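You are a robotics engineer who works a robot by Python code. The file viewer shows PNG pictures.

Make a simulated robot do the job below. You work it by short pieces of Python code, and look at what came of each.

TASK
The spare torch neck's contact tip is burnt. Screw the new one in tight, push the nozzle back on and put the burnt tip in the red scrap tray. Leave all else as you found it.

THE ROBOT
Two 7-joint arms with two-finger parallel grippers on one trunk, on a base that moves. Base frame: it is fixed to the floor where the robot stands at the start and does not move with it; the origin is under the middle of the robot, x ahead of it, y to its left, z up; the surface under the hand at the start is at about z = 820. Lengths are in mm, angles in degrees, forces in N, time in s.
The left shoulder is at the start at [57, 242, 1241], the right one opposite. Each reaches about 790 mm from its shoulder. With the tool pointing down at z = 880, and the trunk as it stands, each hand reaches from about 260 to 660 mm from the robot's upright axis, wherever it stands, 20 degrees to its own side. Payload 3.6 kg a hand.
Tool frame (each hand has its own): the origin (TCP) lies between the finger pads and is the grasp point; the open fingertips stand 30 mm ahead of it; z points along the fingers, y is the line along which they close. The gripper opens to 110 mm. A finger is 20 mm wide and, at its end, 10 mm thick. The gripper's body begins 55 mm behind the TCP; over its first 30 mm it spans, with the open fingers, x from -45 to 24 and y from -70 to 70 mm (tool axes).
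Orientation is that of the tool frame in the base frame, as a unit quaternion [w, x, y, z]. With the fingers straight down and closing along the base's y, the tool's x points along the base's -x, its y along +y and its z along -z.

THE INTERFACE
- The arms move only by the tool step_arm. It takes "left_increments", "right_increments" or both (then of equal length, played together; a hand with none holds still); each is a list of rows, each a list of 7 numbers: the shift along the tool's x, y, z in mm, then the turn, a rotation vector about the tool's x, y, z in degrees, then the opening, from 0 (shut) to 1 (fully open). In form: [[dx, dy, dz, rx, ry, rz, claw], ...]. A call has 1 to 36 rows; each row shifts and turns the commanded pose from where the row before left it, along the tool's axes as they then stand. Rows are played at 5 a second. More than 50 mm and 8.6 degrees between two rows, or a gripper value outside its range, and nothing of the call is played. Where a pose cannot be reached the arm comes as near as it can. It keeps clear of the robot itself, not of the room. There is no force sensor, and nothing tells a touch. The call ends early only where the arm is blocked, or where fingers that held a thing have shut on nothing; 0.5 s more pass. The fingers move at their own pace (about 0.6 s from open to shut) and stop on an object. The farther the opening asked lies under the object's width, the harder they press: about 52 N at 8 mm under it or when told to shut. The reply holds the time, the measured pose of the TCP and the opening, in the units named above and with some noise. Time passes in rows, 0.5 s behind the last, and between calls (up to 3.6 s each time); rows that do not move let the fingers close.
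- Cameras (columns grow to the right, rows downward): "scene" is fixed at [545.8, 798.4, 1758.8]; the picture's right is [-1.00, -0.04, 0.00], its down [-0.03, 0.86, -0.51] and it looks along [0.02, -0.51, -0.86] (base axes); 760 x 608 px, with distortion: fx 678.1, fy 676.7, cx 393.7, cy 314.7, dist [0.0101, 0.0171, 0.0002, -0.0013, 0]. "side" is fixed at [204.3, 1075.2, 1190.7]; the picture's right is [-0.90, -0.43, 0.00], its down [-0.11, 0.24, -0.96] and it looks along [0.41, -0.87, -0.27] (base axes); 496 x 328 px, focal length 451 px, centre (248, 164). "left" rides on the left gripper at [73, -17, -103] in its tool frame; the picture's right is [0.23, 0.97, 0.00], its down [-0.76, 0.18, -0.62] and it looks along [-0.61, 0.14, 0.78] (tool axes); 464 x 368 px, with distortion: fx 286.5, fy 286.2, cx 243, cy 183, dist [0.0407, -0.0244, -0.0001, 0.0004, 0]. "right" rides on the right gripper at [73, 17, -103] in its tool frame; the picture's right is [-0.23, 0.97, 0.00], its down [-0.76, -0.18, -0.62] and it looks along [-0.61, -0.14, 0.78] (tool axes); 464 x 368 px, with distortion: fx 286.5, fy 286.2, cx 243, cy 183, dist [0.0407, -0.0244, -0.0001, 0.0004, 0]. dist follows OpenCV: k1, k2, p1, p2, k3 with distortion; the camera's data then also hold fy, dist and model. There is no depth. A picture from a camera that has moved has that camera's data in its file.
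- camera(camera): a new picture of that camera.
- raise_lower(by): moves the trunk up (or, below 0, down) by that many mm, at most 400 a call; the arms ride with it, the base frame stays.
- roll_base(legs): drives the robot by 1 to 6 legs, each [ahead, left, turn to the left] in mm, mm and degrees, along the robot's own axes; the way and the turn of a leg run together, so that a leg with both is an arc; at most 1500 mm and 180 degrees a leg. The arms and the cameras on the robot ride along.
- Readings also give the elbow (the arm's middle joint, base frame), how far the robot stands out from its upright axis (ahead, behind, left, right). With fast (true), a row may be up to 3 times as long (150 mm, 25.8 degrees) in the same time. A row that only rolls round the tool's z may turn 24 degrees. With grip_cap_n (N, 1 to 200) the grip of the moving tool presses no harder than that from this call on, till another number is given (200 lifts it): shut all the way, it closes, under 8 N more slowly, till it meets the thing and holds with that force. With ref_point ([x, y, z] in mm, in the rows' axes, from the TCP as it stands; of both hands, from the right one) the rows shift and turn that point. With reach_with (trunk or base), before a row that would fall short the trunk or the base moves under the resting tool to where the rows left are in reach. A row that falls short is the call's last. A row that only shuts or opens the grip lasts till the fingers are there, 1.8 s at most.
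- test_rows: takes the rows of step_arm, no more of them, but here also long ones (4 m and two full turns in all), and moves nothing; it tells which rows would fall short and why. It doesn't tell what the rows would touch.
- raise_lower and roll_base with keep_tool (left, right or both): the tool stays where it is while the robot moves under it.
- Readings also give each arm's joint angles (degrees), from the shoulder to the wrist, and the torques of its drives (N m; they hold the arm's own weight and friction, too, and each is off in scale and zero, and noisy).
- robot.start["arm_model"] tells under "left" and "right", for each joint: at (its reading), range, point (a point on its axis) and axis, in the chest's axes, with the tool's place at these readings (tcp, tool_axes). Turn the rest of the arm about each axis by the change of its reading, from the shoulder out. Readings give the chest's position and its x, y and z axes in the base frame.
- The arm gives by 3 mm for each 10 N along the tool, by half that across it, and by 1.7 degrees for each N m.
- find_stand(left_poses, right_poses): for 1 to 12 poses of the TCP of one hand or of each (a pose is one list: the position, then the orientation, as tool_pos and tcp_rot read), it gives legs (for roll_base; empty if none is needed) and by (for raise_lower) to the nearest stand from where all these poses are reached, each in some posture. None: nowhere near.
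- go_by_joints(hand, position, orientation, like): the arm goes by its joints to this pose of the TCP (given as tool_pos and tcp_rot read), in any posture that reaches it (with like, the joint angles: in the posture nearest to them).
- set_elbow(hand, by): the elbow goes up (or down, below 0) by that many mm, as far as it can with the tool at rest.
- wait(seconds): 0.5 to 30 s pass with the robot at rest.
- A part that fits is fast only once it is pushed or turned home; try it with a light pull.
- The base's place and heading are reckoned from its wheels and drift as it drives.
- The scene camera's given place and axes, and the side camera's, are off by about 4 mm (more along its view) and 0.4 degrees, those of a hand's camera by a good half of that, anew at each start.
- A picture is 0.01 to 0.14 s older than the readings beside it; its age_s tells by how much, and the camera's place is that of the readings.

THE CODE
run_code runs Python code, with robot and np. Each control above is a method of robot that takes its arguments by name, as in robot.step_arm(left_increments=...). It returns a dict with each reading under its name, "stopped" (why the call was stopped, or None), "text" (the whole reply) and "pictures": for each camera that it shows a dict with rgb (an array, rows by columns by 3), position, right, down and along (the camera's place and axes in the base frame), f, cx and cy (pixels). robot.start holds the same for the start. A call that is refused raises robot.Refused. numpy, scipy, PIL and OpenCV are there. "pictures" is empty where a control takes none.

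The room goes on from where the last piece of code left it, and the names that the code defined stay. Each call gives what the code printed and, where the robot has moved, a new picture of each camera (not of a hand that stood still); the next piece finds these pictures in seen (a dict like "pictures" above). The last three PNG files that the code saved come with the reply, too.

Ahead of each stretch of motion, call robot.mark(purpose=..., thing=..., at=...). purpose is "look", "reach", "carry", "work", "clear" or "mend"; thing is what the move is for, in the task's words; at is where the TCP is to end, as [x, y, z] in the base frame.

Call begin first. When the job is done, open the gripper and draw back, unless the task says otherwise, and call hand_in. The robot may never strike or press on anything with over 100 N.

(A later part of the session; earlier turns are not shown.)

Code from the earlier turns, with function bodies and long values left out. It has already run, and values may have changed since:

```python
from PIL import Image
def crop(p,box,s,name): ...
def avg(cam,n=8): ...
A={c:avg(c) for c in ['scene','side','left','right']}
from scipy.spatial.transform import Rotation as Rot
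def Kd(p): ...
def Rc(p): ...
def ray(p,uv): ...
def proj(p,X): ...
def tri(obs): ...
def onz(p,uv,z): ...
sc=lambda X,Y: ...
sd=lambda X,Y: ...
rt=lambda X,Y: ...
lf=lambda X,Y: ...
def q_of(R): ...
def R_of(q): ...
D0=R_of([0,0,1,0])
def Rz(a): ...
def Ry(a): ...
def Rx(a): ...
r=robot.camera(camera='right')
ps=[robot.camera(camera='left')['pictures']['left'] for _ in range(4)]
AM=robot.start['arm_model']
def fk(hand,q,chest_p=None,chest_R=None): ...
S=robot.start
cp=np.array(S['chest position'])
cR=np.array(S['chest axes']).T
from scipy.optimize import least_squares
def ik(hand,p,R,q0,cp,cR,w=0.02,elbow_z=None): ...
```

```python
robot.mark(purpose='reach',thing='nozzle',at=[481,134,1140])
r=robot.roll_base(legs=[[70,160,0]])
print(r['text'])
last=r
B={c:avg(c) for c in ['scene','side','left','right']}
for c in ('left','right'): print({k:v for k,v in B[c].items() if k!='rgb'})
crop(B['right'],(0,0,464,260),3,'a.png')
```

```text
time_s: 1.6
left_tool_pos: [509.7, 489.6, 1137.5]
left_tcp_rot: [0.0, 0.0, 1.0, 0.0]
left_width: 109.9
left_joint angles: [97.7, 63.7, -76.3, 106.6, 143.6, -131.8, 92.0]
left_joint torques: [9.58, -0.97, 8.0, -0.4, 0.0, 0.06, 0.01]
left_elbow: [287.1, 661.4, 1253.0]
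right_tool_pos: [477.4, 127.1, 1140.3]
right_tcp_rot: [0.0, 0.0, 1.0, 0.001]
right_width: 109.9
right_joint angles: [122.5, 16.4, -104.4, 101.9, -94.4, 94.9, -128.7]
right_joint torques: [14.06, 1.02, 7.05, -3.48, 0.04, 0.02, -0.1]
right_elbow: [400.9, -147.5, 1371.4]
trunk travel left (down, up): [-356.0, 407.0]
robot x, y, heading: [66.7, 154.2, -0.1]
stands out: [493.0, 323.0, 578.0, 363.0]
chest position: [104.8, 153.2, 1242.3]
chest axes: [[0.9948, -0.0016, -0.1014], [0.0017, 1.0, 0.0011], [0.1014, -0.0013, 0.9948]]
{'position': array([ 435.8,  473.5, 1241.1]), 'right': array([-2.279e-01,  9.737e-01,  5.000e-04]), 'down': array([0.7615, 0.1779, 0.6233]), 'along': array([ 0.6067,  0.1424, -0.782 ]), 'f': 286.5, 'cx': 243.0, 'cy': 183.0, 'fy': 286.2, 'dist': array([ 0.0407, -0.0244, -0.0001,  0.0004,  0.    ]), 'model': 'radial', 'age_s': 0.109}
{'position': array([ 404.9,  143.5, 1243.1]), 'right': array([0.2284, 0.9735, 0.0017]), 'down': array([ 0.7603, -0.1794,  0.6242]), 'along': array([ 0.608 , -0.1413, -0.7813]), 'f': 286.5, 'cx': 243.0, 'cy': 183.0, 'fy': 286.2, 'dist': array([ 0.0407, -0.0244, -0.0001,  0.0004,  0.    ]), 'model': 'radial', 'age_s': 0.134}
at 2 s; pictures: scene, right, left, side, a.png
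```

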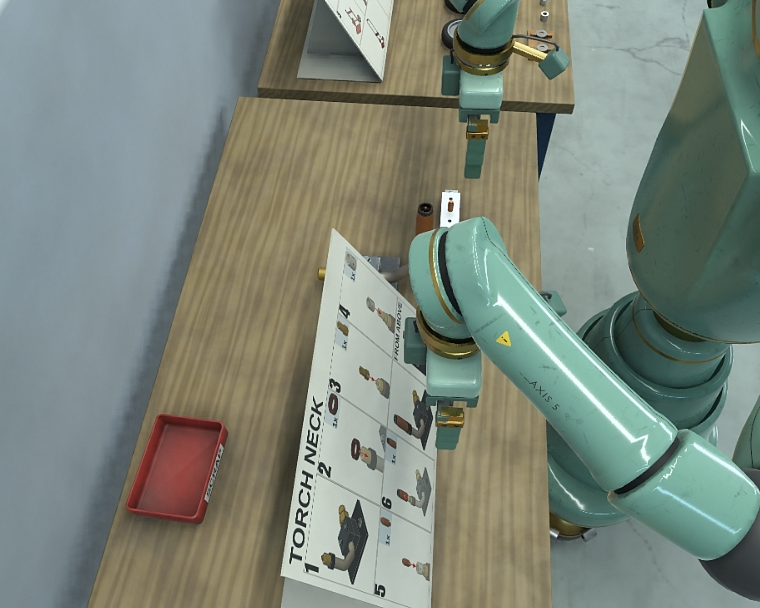

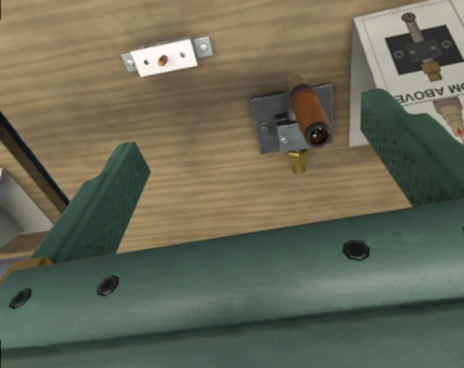

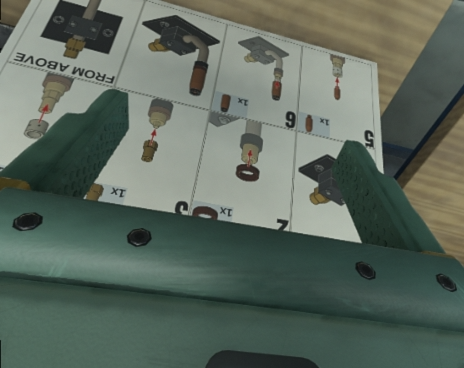

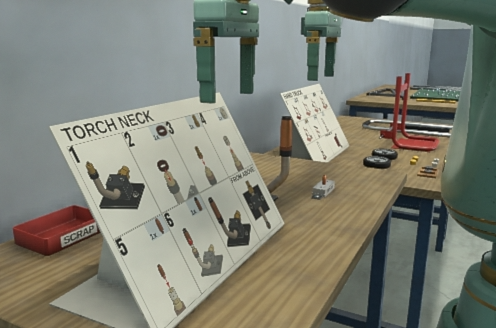

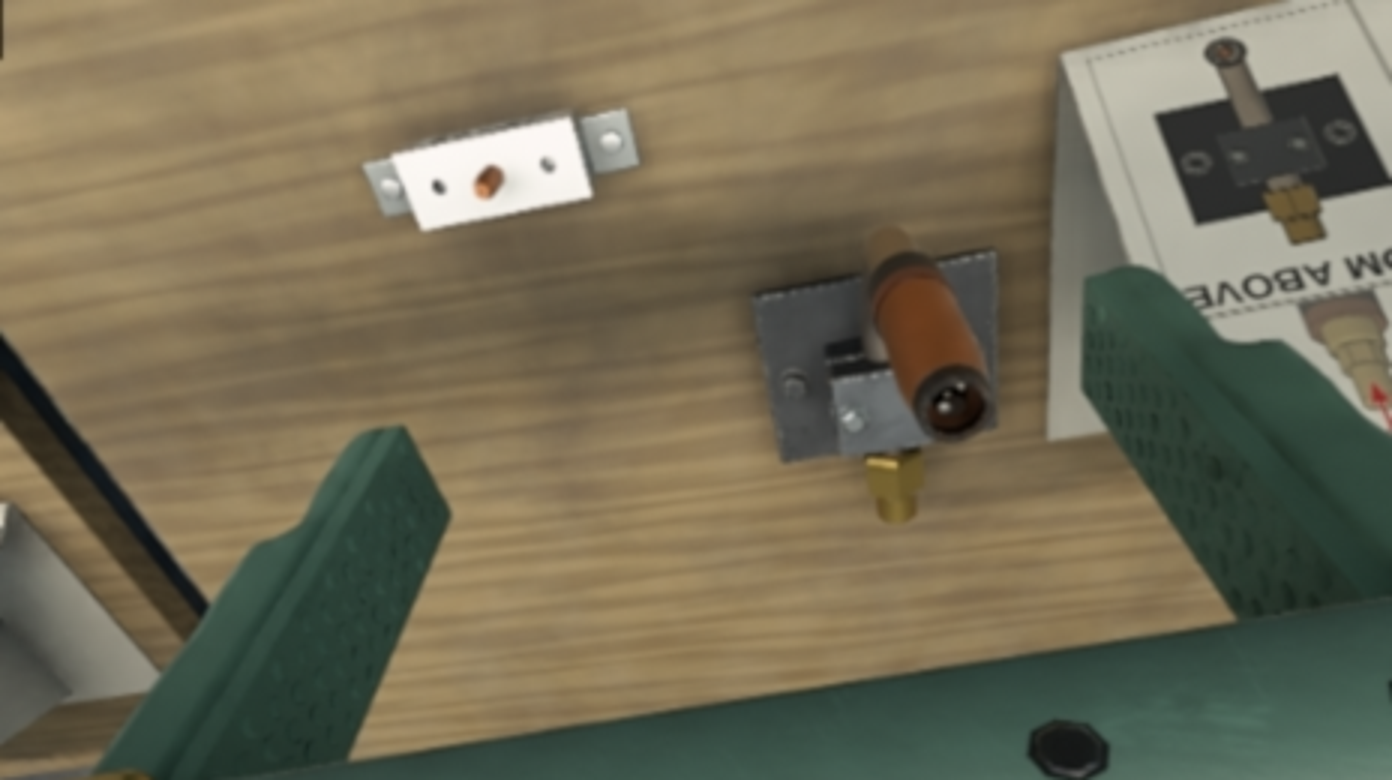

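```python
def nominal(hand):
    s=1 if hand=='right' else -1
    # nominal mount from the start data (tool straight down)
    right=np.array([-0.2275*s,0.9738,0]); along=np.array([-0.6072,-0.1419*s,0.7818])
    right/=np.linalg.norm(right); along-=right*(along@right); along/=np.linalg.norm(along)
    down=np.cross(along,right)
    p={k:A[hand][k] for k in ('f','fy','cx','cy','dist')}
    p.update(position=np.array([73,17.*s,-103]),right=right,down=down,along=along); return p
NM={h:nominal(h) for h in ('left','right')}
for h in NM: print(h,NM[h]['down'],proj(NM[h],[[10,-55,30],[-10,-55,30],[10,55,30],[-10,55,30]]).round(1))
from PIL import ImageDraw
def gcrop(p,c,hw,s,marks=None,hh=None,gam=1.0):
    hh=hh or hw
    x0,y0=int(c[0]-hw),int(c[1]-hh)
    rgb=p['rgb'] if gam==1 else (255*(p['rgb']/255.)**gam).astype(np.uint8)
    im=Image.fromarray(rgb).crop((x0,y0,x0+2*hw,y0+2*hh)).resize((2*hw*s,2*hh*s),Image.BICUBIC)
    d=ImageDraw.Draw(im)
    for x in range((x0//10+1)*10,x0+2*hw,10):
        d.line([((x-x0)*s,0),((x-x0)*s,8)],fill=(255,255,0)); d.text(((x-x0)*s+2,8),str(x),fill=(255,255,0))
        for y in range((y0//10+1)*10,y0+2*hh,10):
            d.ellipse([(x-x0)*s-1,(y-y0)*s-1,(x-x0)*s+1,(y-y0)*s+1],fill=(255,255,0))
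    for y in range((y0//10+1)*10,y0+2*hh,10):
        d.line([(0,(y-y0)*s),(8,(y-y0)*s)],fill=(255,255,0)); d.text((10,(y-y0)*s-5),str(y),fill=(255,255,0))
    if marks is not None:
        for u,v in marks:
            X,Y=(u-x0)*s,(v-y0)*s; d.ellipse([X-1.2,Y-1.2,X+1.2,Y+1.2],fill=(0,255,255))
    return im
def sheet(ims,name,cols=2):
    w=max(i.width for i in ims);h=max(i.height for i in ims)
    rows=(len(ims)+cols-1)//cols
    S_=Image.new('RGB',(w*cols,h*rows))
    for k,i in enumerate(ims): S_.paste(i,((k%cols)*w,(k//cols)*h))
    S_.save(name)
F=[[10,-55,30],[-10,-55,30],[10,55,30],[-10,55,30]]
sheet([gcrop(B['right'],(135,160),25,12,proj(NM['right'],F)),gcrop(A['right'],(375,110),25,12,proj(NM['right'],F)),
       gcrop(B['left'],(120,110),25,12,proj(NM['left'],F)),gcrop(B['left'],(350,160),25,12,proj(NM['left'],F))],'a.png')
sheet([gcrop(B['right'],(168,58),50,12,hh=25),gcrop(B['right'],(298,115),50,12,hh=40,gam=.7)],'b.png',1)
sheet([gcrop(A['scene'],(435,220),30,10),gcrop(A['side'],(290,135),30,10),gcrop(A['left'],(40,130),30,10,gam=.7),gcrop(A['side'],(320,185),30,10)],'c.png')
```

```text
left [-0.76128586  0.17785226 -0.62354824] [[134.7  95. ]
 [134.9 131.8]
 [348.5 141.1]
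 [332.5 170.9]]
right [-0.76128586 -0.17785226 -0.62354824] [[137.6 141.2]
 [153.5 170.9]
 [351.4  95. ]
 [351.2 131.7]]
at 2 s; pictures: a.png, b.png, c.png
```

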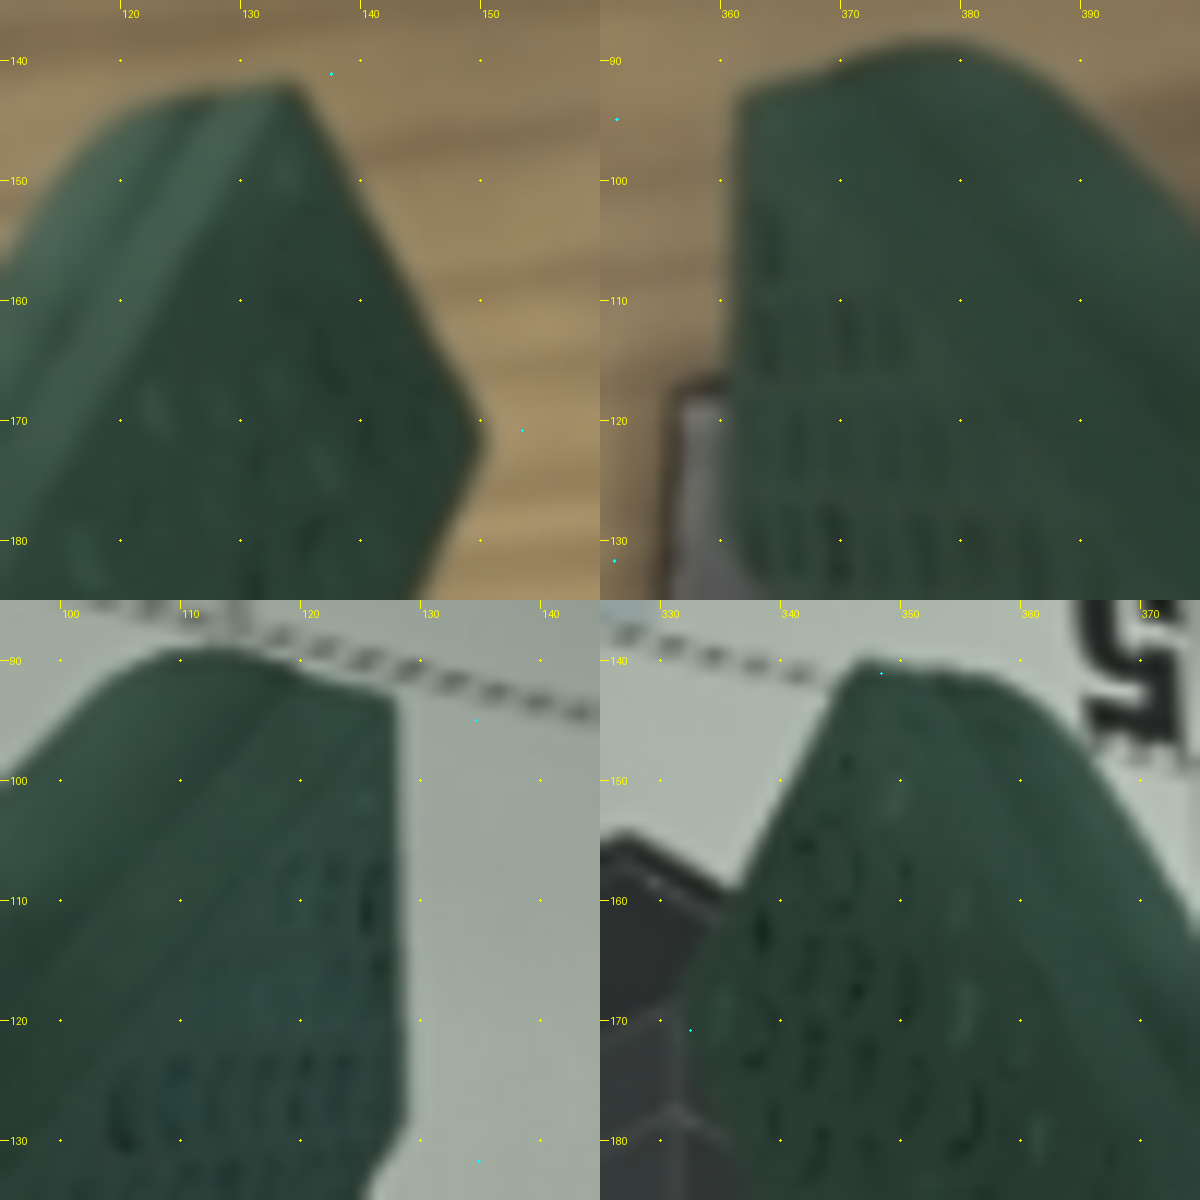

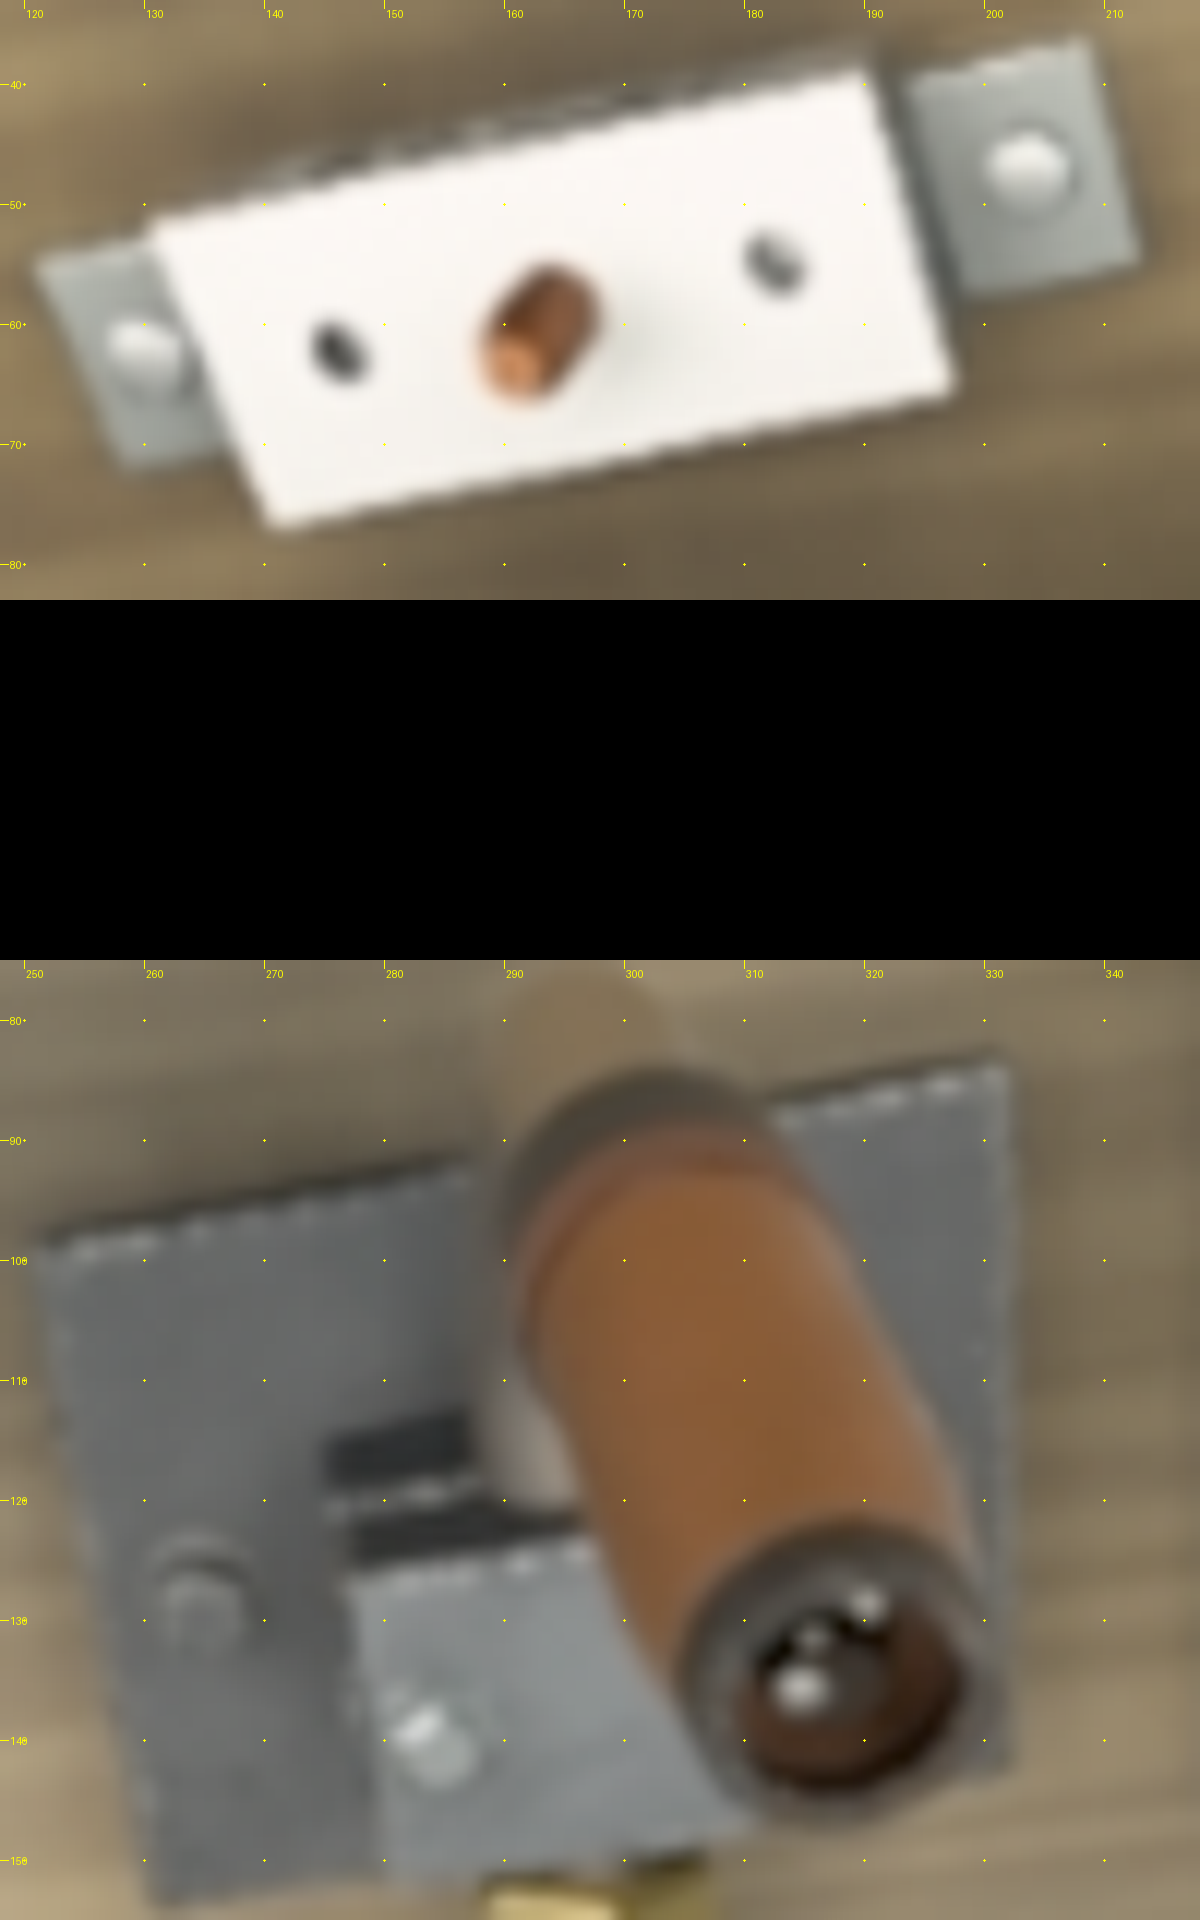

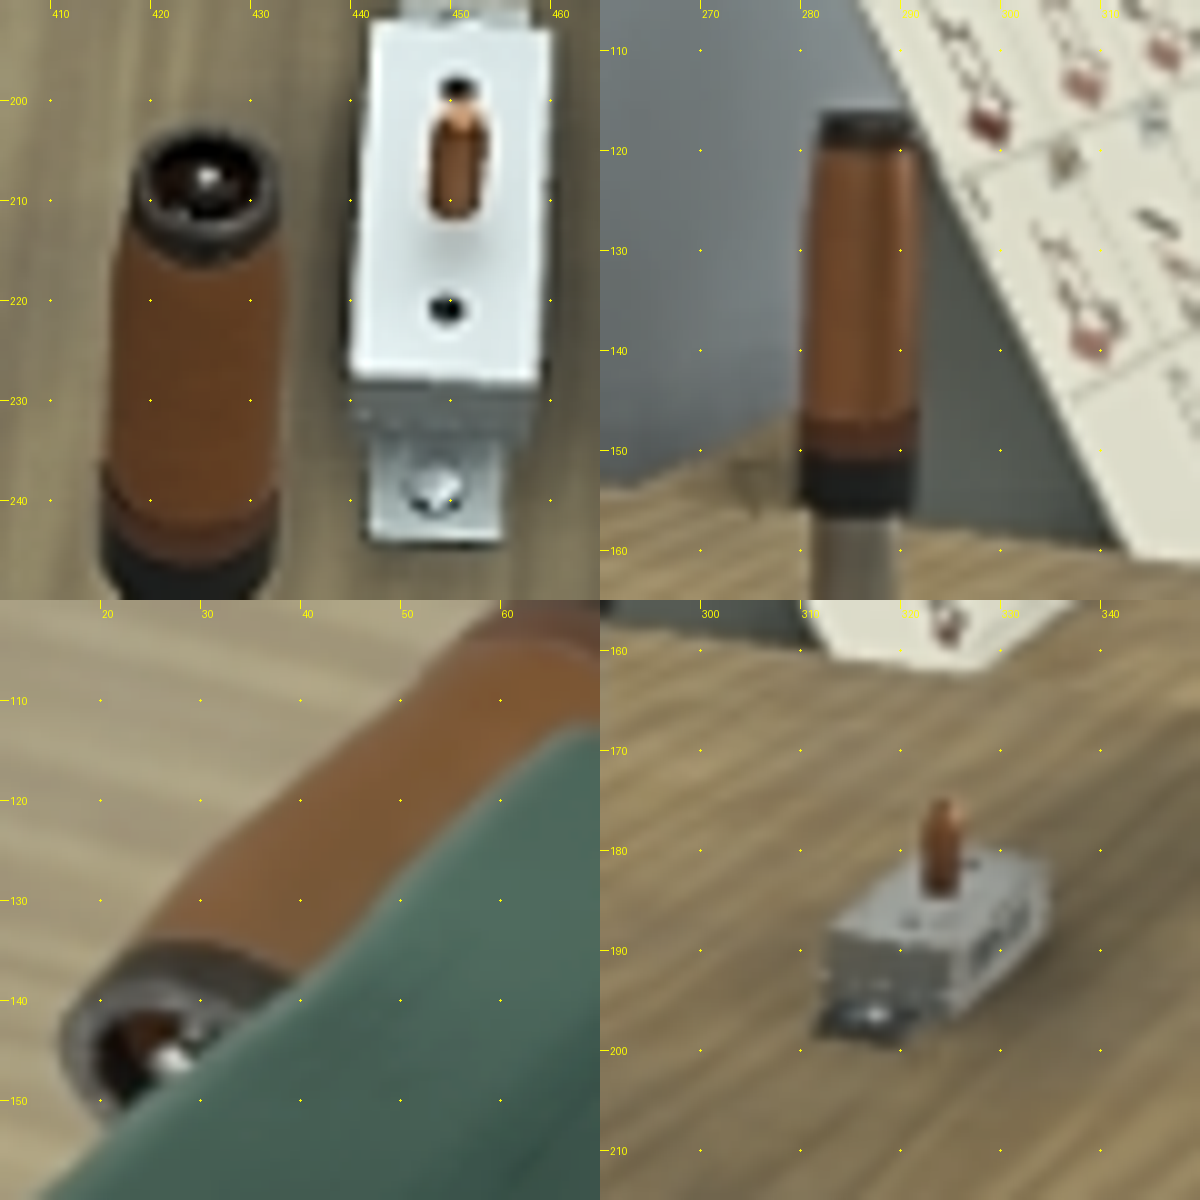

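```python
sheet([gcrop(A['right'],(288,80),50,12,hh=25),gcrop(A['left'],(50,20),50,12,hh=20),gcrop(A['left'],(140,110),50,8,hh=55)],'a.png',1)
sheet([gcrop(A['side'],(310,75),30,10),gcrop(A['side'],(368,60),30,10),gcrop(B['side'],(228,85),30,10),gcrop(B['side'],(320,65),30,10)],'b.png')
sheet([gcrop(A['scene'],(510,305),30,10),gcrop(B['scene'],(475,160),30,10),gcrop(A['scene'],(420,330),30,10),gcrop(A['scene'],(390,265),30,10)],'c.png')
```

```text
at 2 s; pictures: b.png, c.png
```

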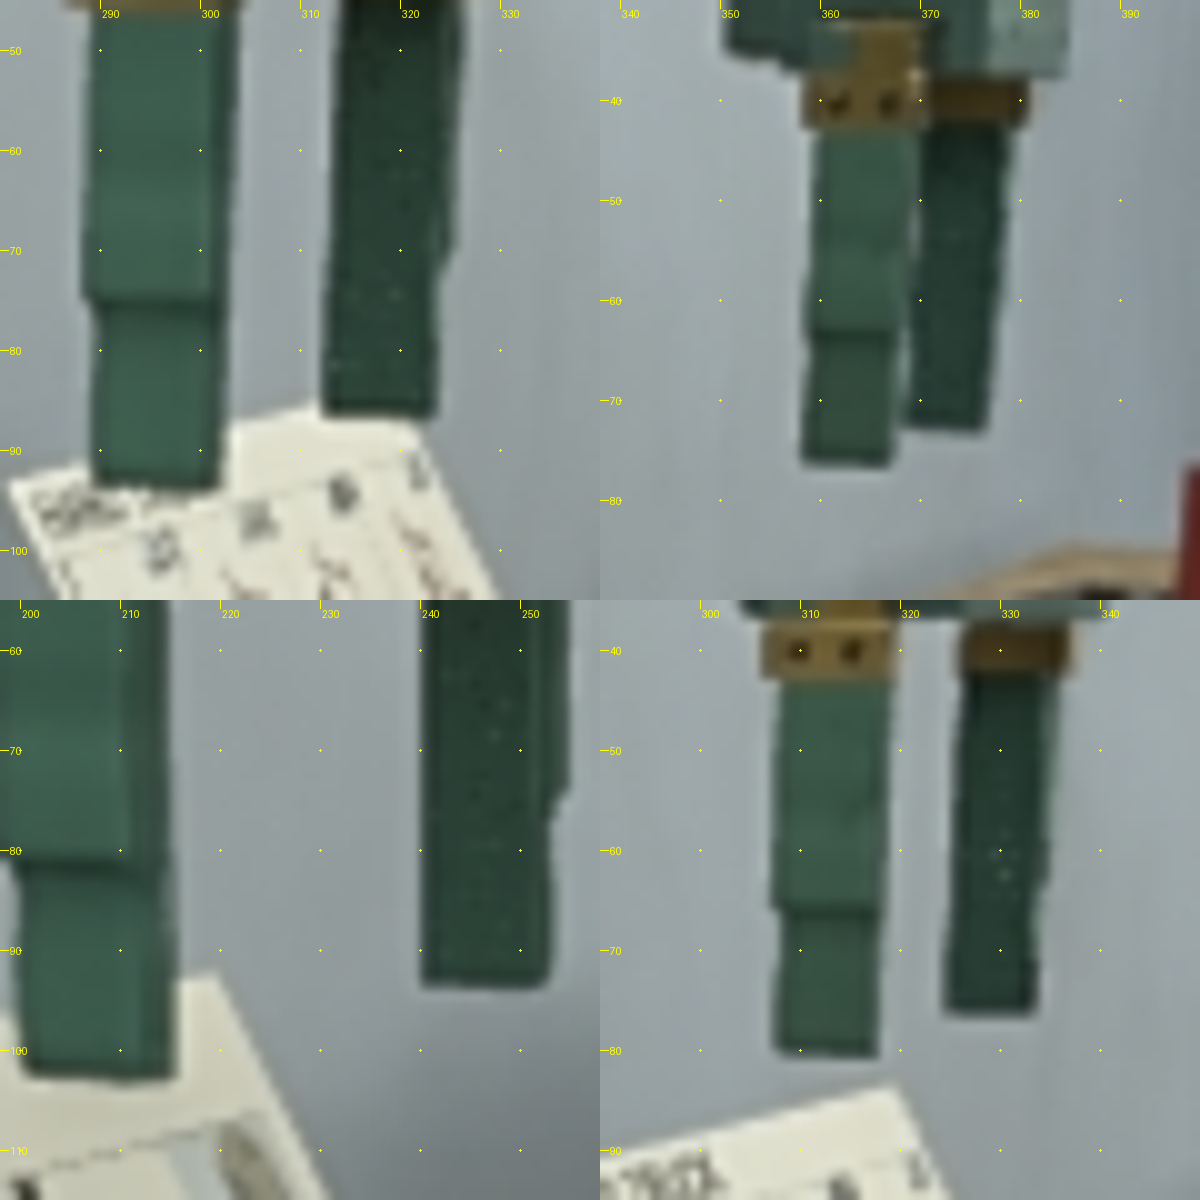

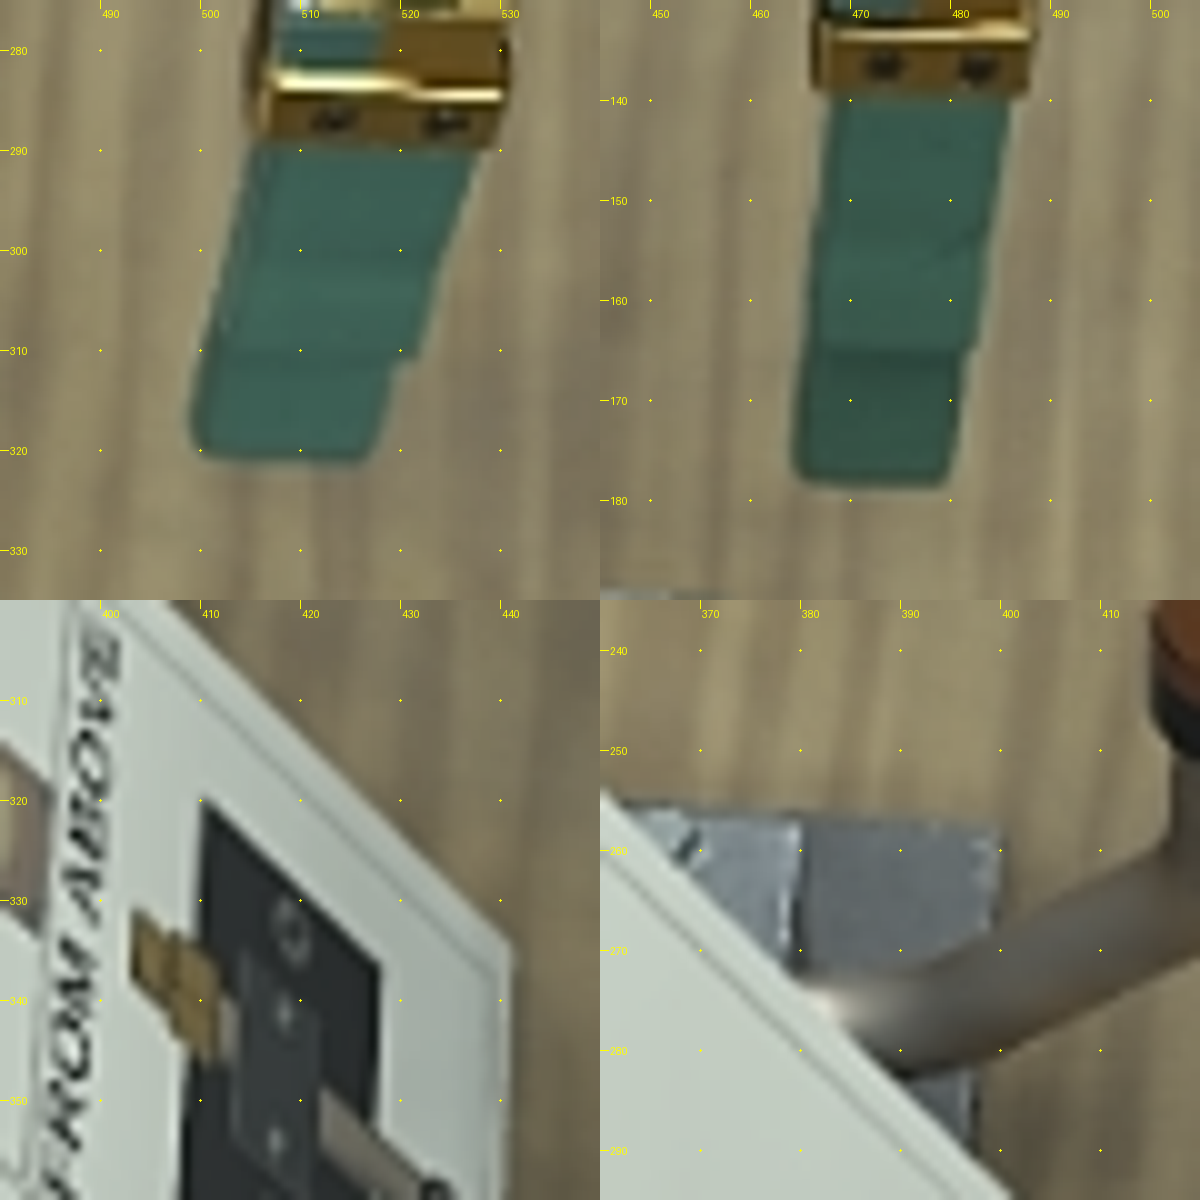

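View /workdir/runs/start0/a.png

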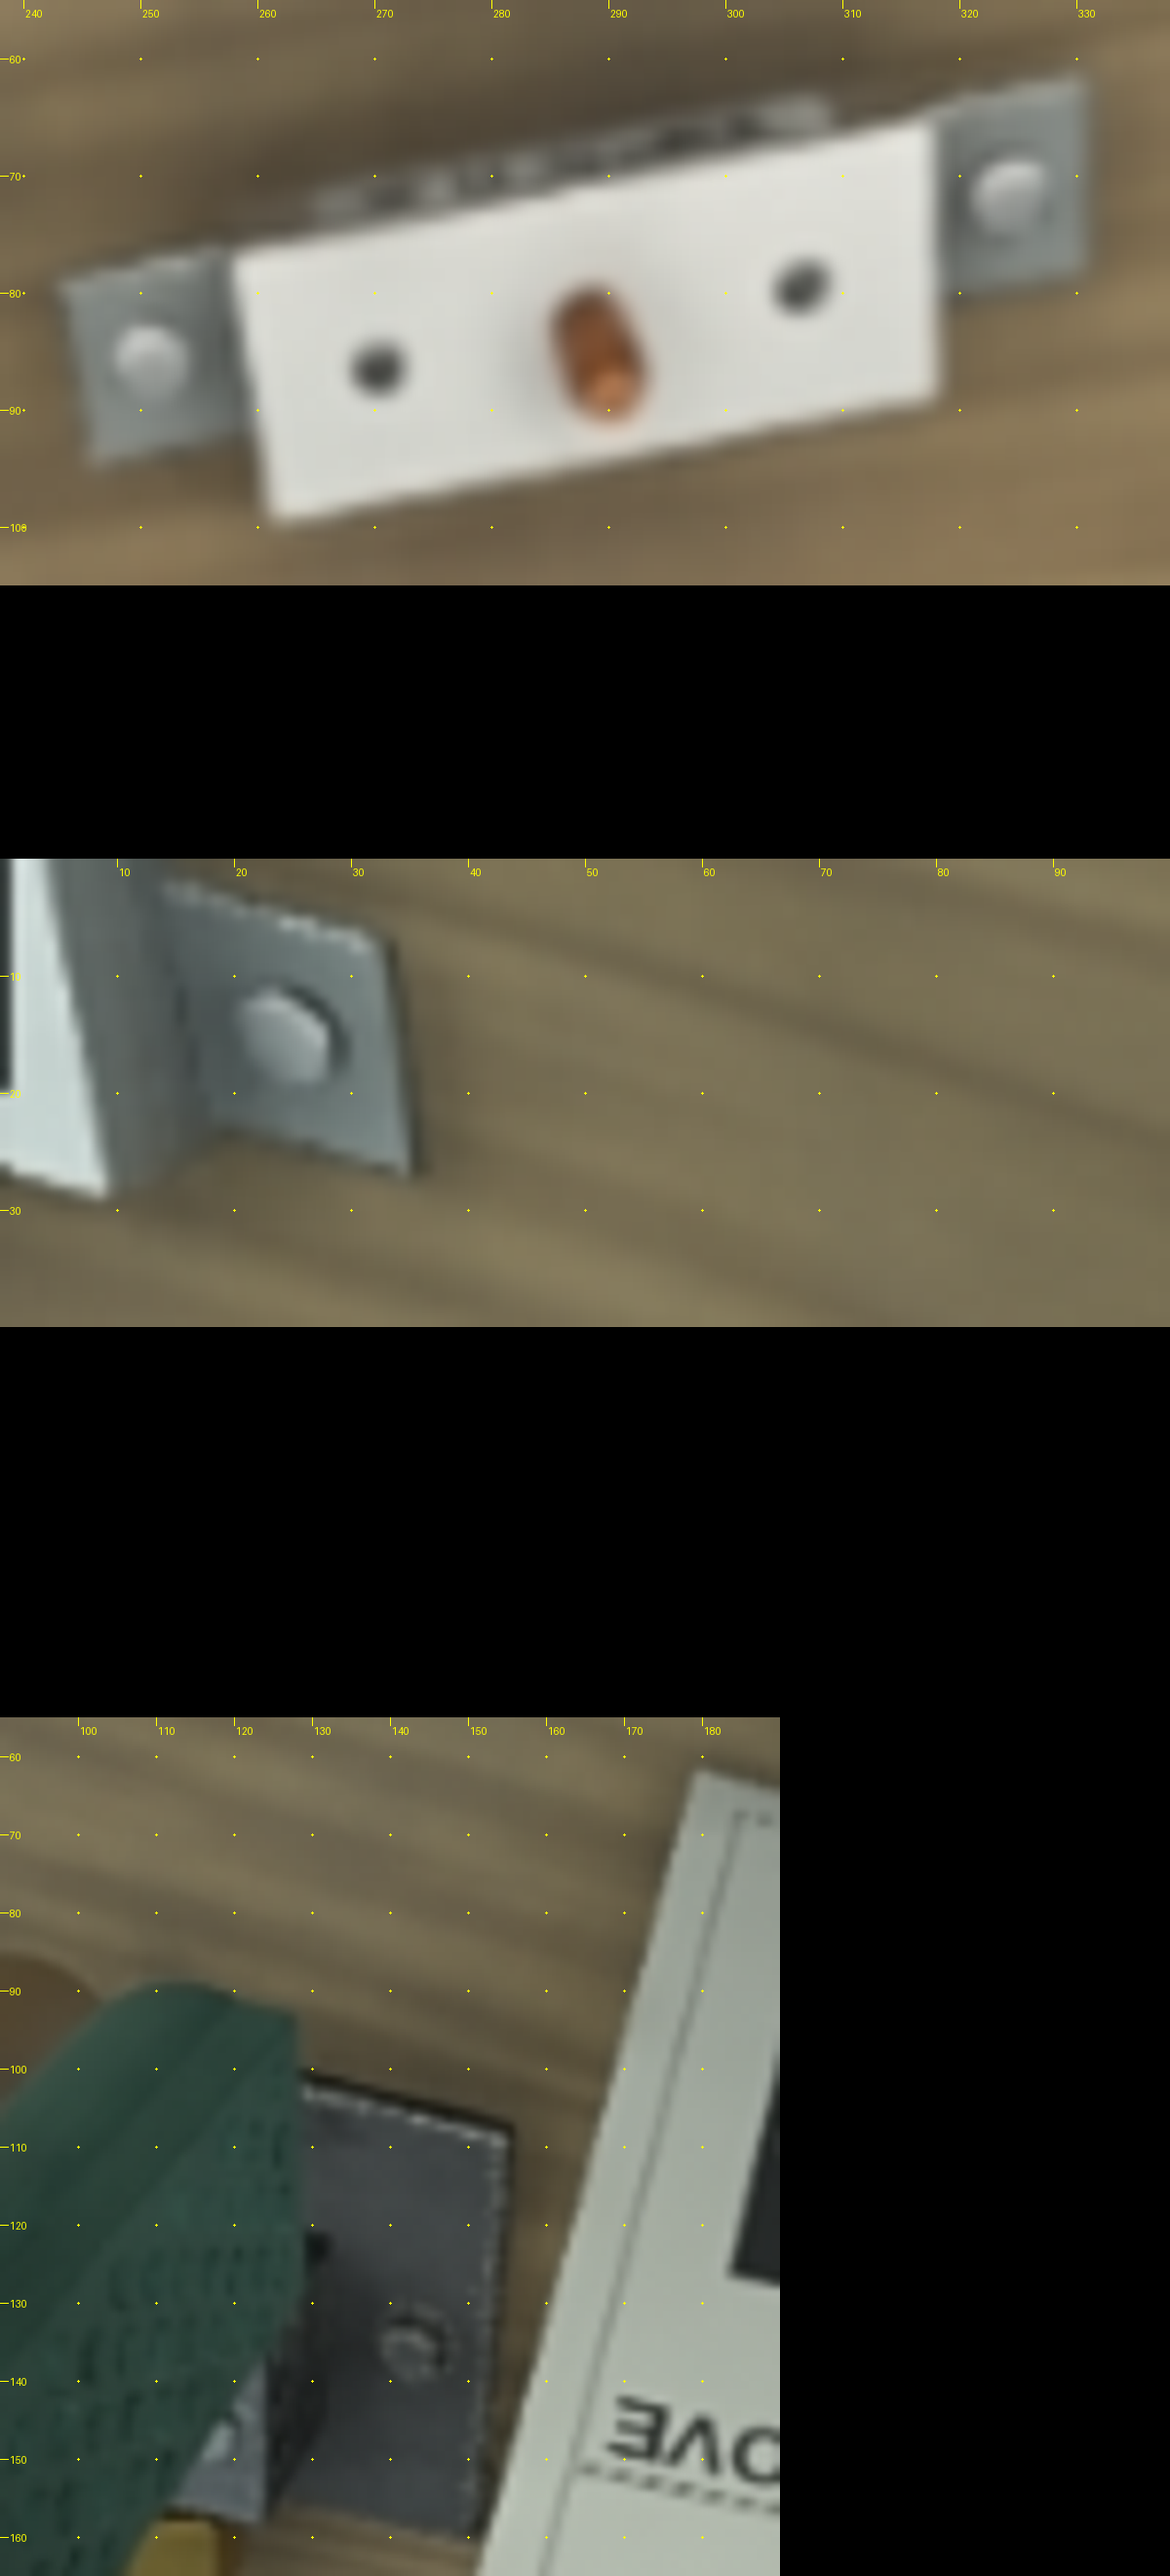

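```python
sheet([gcrop(A['left'],(208,105),45,7),gcrop(B['left'],(78,45),45,7),gcrop(B['right'],(418,45),45,7),gcrop(A['side'],(262,205),30,10)],'d.png')
```

```text
at 2 s; pictures: d.png
```

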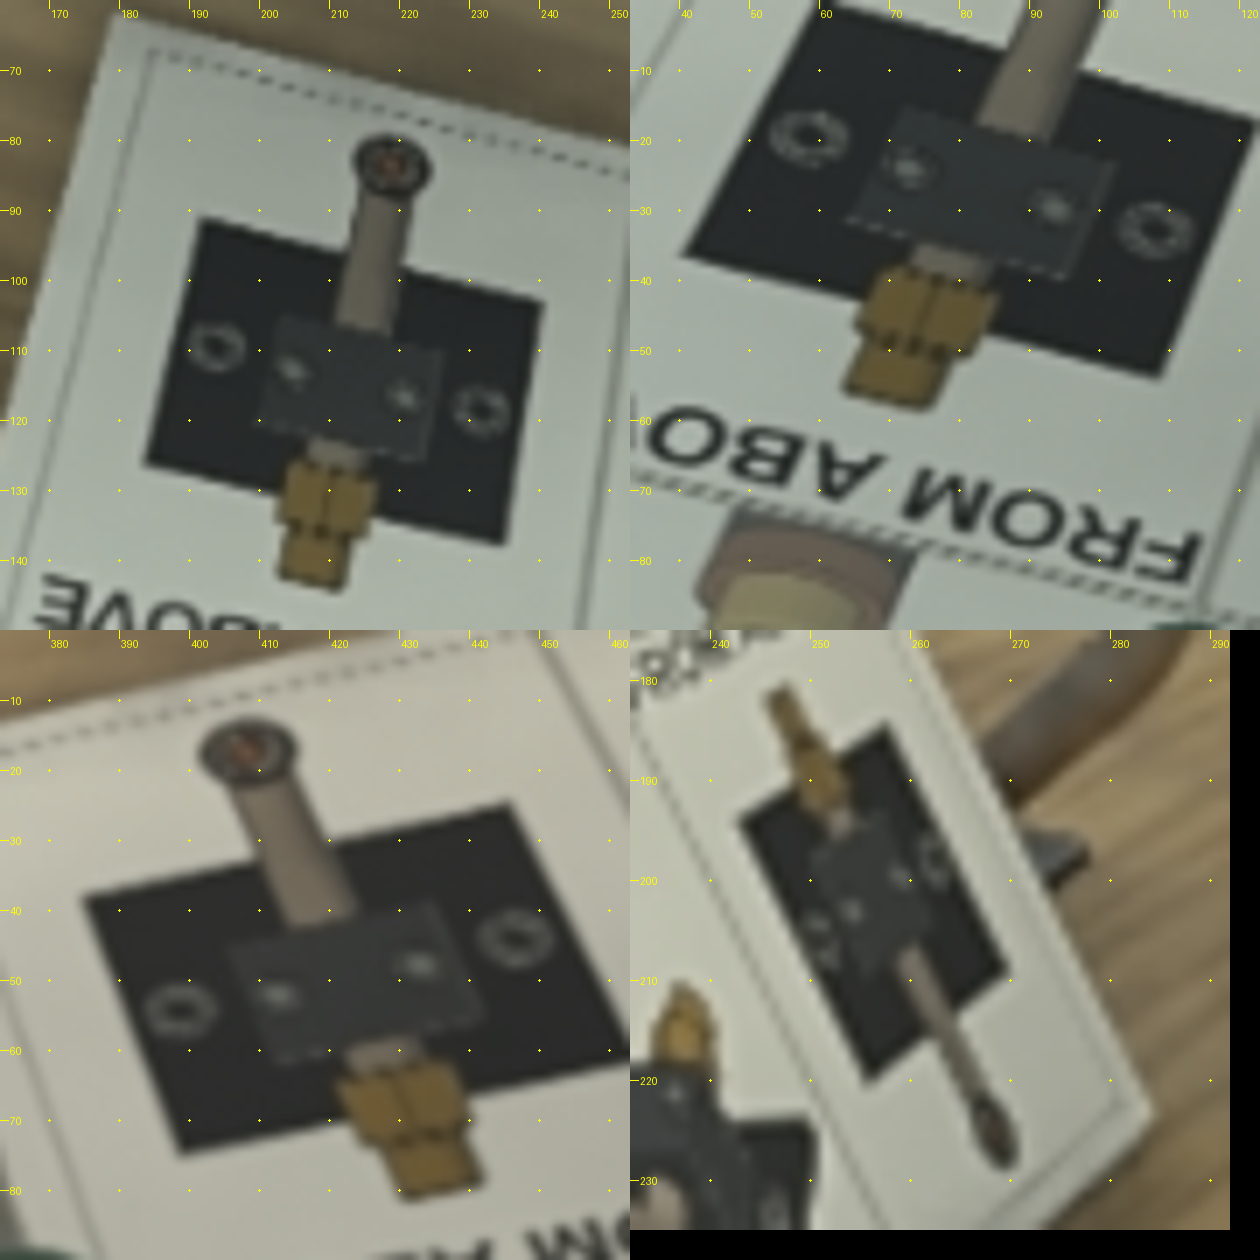

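```python
def tool_from(r,p,hand):
    Rn=Rc(NM[hand]); R1=Rc(p).T@Rn; t1=np.array(p['position'])-R1@NM[hand]['position']
    R2=R_of(r[hand+'_tcp_rot']); t2=np.array(r[hand+'_tool_pos'])
    return (t1+t2)/2,Rot.from_matrix([R1,R2]).mean().as_matrix()
V={'rA':('right','A')+tool_from(S,A['right'],'right'),'lA':('left','A')+tool_from(S,A['left'],'left'),
   'rB':('right','B')+tool_from(last,B['right'],'right'),'lB':('left','B')+tool_from(last,B['left'],'left')}
O={'noz':dict(sc=(425.6,207.9),sd=(286.7,117),lA=(26.3,146.8),rB=(318.3,136.2)),
'hole+':dict(sc=(449.7,220.9),sd=(321.1,187),rA=(306.5,79.4),rB=(182.5,55)),
'hole-':dict(sc=(450.7,199),sd=(327,181.4),rA=(270.3,86.5),rB=(146.3,62.4)),
'c++':dict(sc=(439.9,227.6),rA=(318.3,89.2),rB=(197.6,65.9),lA=(9.2,29)),
'c-+':dict(sc=(458.8,228.3),rA=(317.8,65.2),rB=(190.3,38.5)),
'c+-':dict(sc=(442.1,192.2),rA=(261.2,99.6),rB=(140.3,77.3)),
'c--':dict(sc=(460.1,193),rA=(257.8,76.8),rB=(130.3,51.4)),
'screw+':dict(sc=(448.5,238.6),rA=(324.2,71.9),rB=(203.6,47.2),lA=(24.2,15.2),sd=(317.4,196.2)),
'tiptop':dict(sc=(451,200.8),sd=(324.3,175),rA=(290.1,88.4),rB=(161.2,63.7)),
'P1':dict(lA=(191.4,90.9),rB=(384.6,38.1),sc=(428,336.4),sd=(269.9,209)),
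'P2':dict(lA=(240.7,103),rB=(445.7,24.4),lB=(122.3,17.3),sd=(255.9,220.3)),
'P3':dict(lA=(183.4,126.4),rB=(398.6,75.1),lB=(40.1,36.4),sc=(410.2,319.7),sd=(257.6,184.1)),
'P4':dict(lA=(235.2,137.8),lB=(108.7,54),sd=(242.8,194)),
'pl+':dict(lA=(155.3,109),rB=(332,84)),'pl-':dict(sc=(400.2,257.2),rB=(251,99)),
'pt-':dict(sc=(333,228.2),sd=(219.5,92.5)),'pt+':dict(sc=(281,575),sd=(50,126.2)),
'pb-':dict(sc=(441.2,334.4),sd=(284.6,223.2),lA=(179.1,61.7),rB=(353.3,18))}
FO=[('right',(10,-55,30),(134.6,141.7)),('right',(-10,-55,30),(150.9,171.3)),('right',(10,55,30),(361.4,92.7)),('right',(-10,55,30),(360.6,129.5)),
    ('left',(10,-55,30),(128,92.9)),('left',(-10,-55,30),(129,129)),('left',(10,55,30),(346.3,139.8)),('left',(-10,55,30),(331,169.5))]
FX=[('sd','lA',(0,-55,30),(317.5,86.8)),('sd','rA',(0,-55,30),(372.4,73.1)),('sd','lB',(0,-55,30),(245.5,93.7)),('sd','rB',(0,-55,30),(328.7,76.7)),
    ('sd','lA',(0,60,30),(295.6,93.7)),('sd','rA',(0,60,30),(362.7,76.5)),('sd','lB',(0,60,30),(207.8,102.6)),('sd','rB',(0,60,30),(312.6,80.4)),
    ('sc','lA',(0,65,30),(508.6,321.2)),('sc','rB',(0,65,30),(472.3,178.6))]
def corr(p,d):
    R=Rc(p); q={k:p[k] for k in ('f','cx','cy')}; q['fy']=p.get('fy',p['f']); q['dist']=p.get('dist',np.zeros(5))
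    q['position']=np.array(p['position'])+R.T@d[:3]
    R2=Rot.from_rotvec(np.radians(d[3:6])).as_matrix()@R
    q['right'],q['down'],q['along']=R2
    if len(d)>6: q['f']*=1+d[6]/100; q['fy']*=1+d[6]/100
    return q
def place(m,t,R):
    q=dict(m); q['position']=t+R@m['position']
    for k in ('right','down','along'): q[k]=R@m[k]
    return q
def BA(verbose=True,sp=0.4,sr=0.06):
    vn=list(V); pn=list(O)
    base={'sc':A['scene'],'sd':A['side'],'right':NM['right'],'left':NM['left']}
    def unpack(x):
        C={k:corr(base[k],x[7*i:7*i+7]) for i,k in enumerate(base)}
        st=x[28:31]; fg=x[31:34]; T={}
        for i,k in enumerate(vn):
            h,s_,t,R=V[k]; d=x[34+6*i:40+6*i]
            t=t+d[:3]; R=Rot.from_rotvec(np.radians(d[3:])).as_matrix()@R
            if s_=='A': t=Rz(st[2])@t+[st[0],st[1],0]; R=Rz(st[2])@R
            T[k]=(t,R); C[k]=place(C[h],t,R)
        X=dict(zip(pn,x[34+6*len(vn):].reshape(-1,3)))
        return C,T,X,fg
    def fp(P,fg): return np.array([P[0]+np.sign(P[0])*fg[0],P[1]+np.sign(P[1])*fg[1],P[2]+fg[2]])
    sig=np.array([4,4,8,.4,.4,.4,.3]*2+[2.2,2.2,5,.25,.25,.25,.3]*2+[3,3,.2]+[.5,.5,1.5]+([sp]*3+[sr]*3)*len(vn))
    def f(x,show=False):
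        C,T,X,fg=unpack(x); e=[x[:len(sig)]/sig]
        for v in ['sc','sd']+vn:
            ns=[n for n in pn if v in O[n]]
            if not ns: continue
            d=proj(C[v],[X[n] for n in ns])-np.array([O[n][v] for n in ns]); e.append(d.ravel()/.35)
            if show: print(v,{n:a.round(1).tolist() for n,a in zip(ns,d) if abs(a).max()>.5})
        for h,P_,uv in FO:
            d=proj(C[h],fp(P_,fg))[0]-uv; e.append(d/.5)
            if show: print(h,P_,d.round(1))
        for c,v,P_,uv in FX:
            d=proj(C[c],T[v][0]+T[v][1]@fp(P_,fg))[0]-uv; e.append(d/.7)
            if show and abs(d).max()>.7: print(c,v,d.round(1))
        return np.concatenate(e)
    x0=np.zeros(len(sig)+3*len(pn)); C,_,_,_=unpack(x0)
    x0[len(sig):]=np.concatenate([tri([(C[v],uv) for v,uv in O[n].items()])[0] for n in pn])
    s=least_squares(f,x0,loss='soft_l1',f_scale=2,x_scale='jac',max_nfev=30)
    C,T,X,fg=unpack(s.x); cov=np.linalg.inv(s.jac.T@s.jac); sd_=np.sqrt(np.diag(cov))
    if verbose:
        f(s.x,True); print('cost',s.cost); print(s.x[:28].reshape(4,7).round(2)); print('stand',s.x[28:31].round(2),'finger',fg.round(2),sd_[31:34].round(2))
        for i,n in enumerate(pn): print(n,X[n].round(1),sd_[len(sig)+3*i:len(sig)+3*i+3].round(1))
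    return C,T,X,fg
np.set_printoptions(suppress=True,linewidth=160)
C,T,X,fg=BA()
```

```text
sc {}
sd {}
rA {'tiptop': [0.4, 0.5]}
lA {}
rB {'tiptop': [-0.7, 0.0]}
lB {}
right (10, -55, 30) [ 0.2 -0.1]
right (-10, -55, 30) [0.1 0.2]
right (10, 55, 30) [ 0.  -0.3]
right (-10, 55, 30) [-0.3  0.3]
left (10, -55, 30) [ 0. -0.]
left (-10, -55, 30) [-0.2 -0.1]
left (10, 55, 30) [0.1 0.3]
left (-10, 55, 30) [ 0.1 -0.3]
sd lA [-0.8  0.2]
cost 25.409980638722967
[[ 1.   -6.75 -1.63 -0.28  0.63 -0.05 -0.09]
 [ 1.77  0.98  0.95 -0.02 -0.17  0.15  0.08]
 [-1.84 -0.48  8.02 -0.13 -0.16 -0.07 -0.08]
 [ 2.36  0.95  2.73 -0.12  0.14  0.03  0.02]]
stand [-0.92 -0.43  0.05] finger [-0.46  0.05 -0.22] [0.11 0.26 1.22]
noz [ 535.4  175.  1030.3] [0.6 0.5 1.4]
hole+ [491.   43.3 840.7] [0.9 1.  1.9]
hole- [489.2  -6.3 840.7] [0.9 1.1 1.9]
c++ [508.1  58.1 840.8] [0.9 1.  1.9]
c-+ [475.3  59.5 841.3] [0.9 1.  2. ]
c+- [504.9 -22.2 840.7] [1.  1.2 2.1]
c-- [472.3 -20.5 840.7] [1.  1.2 2.1]
screw+ [491.9  70.2 825.4] [0.9 1.  1.9]
tiptop [489.8  18.7 863.8] [0.9 1.1 1.9]
P1 [524.5 287.3 862.1] [0.8 0.7 1.7]
P2 [525.7 354.5 862.3] [0.8 0.7 1.7]
P3 [552.4 286.9 910. ] [0.7 0.7 1.6]
P4 [553.4 354.5 910.1] [0.8 0.7 1.7]
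pl+ [580.1 233.6 825.6] [1.2 0.9 2.5]
pl- [573.5 116.4 829.4] [1.  1.  2.1]
pt- [ 652.9  259.  1084.7] [0.9 1.2 1.6]
pt+ [ 663.9  677.3 1084.3] [1.3 1.3 1.6]
pb- [502.7 262.3 825.6] [0.9 0.8 1.8]
at 2 s; pictures: none, as the robot has not moved
```

```python
def circ(c,r,n=36,R=np.eye(3)):
    a=np.linspace(0,2*np.pi,n,endpoint=False); return np.array(c)+(R@np.c_[r*np.cos(a),r*np.sin(a),0*a].T).T
N=X['noz'].copy()
for z in range(1035,935,-10): print(z,proj(C['sd'],[N[0],N[1],z]).round(1))
def rings(spec,xy=None,n=24):
    xy=N[:2] if xy is None else xy
    return np.vstack([circ([xy[0],xy[1],z],r,n) for z,r in spec])
G=rings([(1030.3,10),(1010,12),(964,12),(955,12.7),(943,12.7)])
sheet([gcrop(A['scene'],(425,228),30,11,proj(C['sc'],G)),gcrop(A['side'],(290,137),30,11,proj(C['sd'],G)),gcrop(A['left'],(50,125),41,8,proj(C['lA'],G),gam=.7),gcrop(B['right'],(310,115),36,9,proj(C['rB'],G),gam=.7)],'a.png')
```

```text
1035 [[287.2 114.8]]
1025 [[287.  119.5]]
1015 [[286.9 124.1]]
1005 [[286.8 128.7]]
995 [[286.7 133.3]]
985 [[286.5 137.8]]
975 [[286.4 142.3]]
965 [[286.3 146.8]]
955 [[286.2 151.3]]
945 [[286.1 155.7]]
at 2 s; pictures: a.png
```

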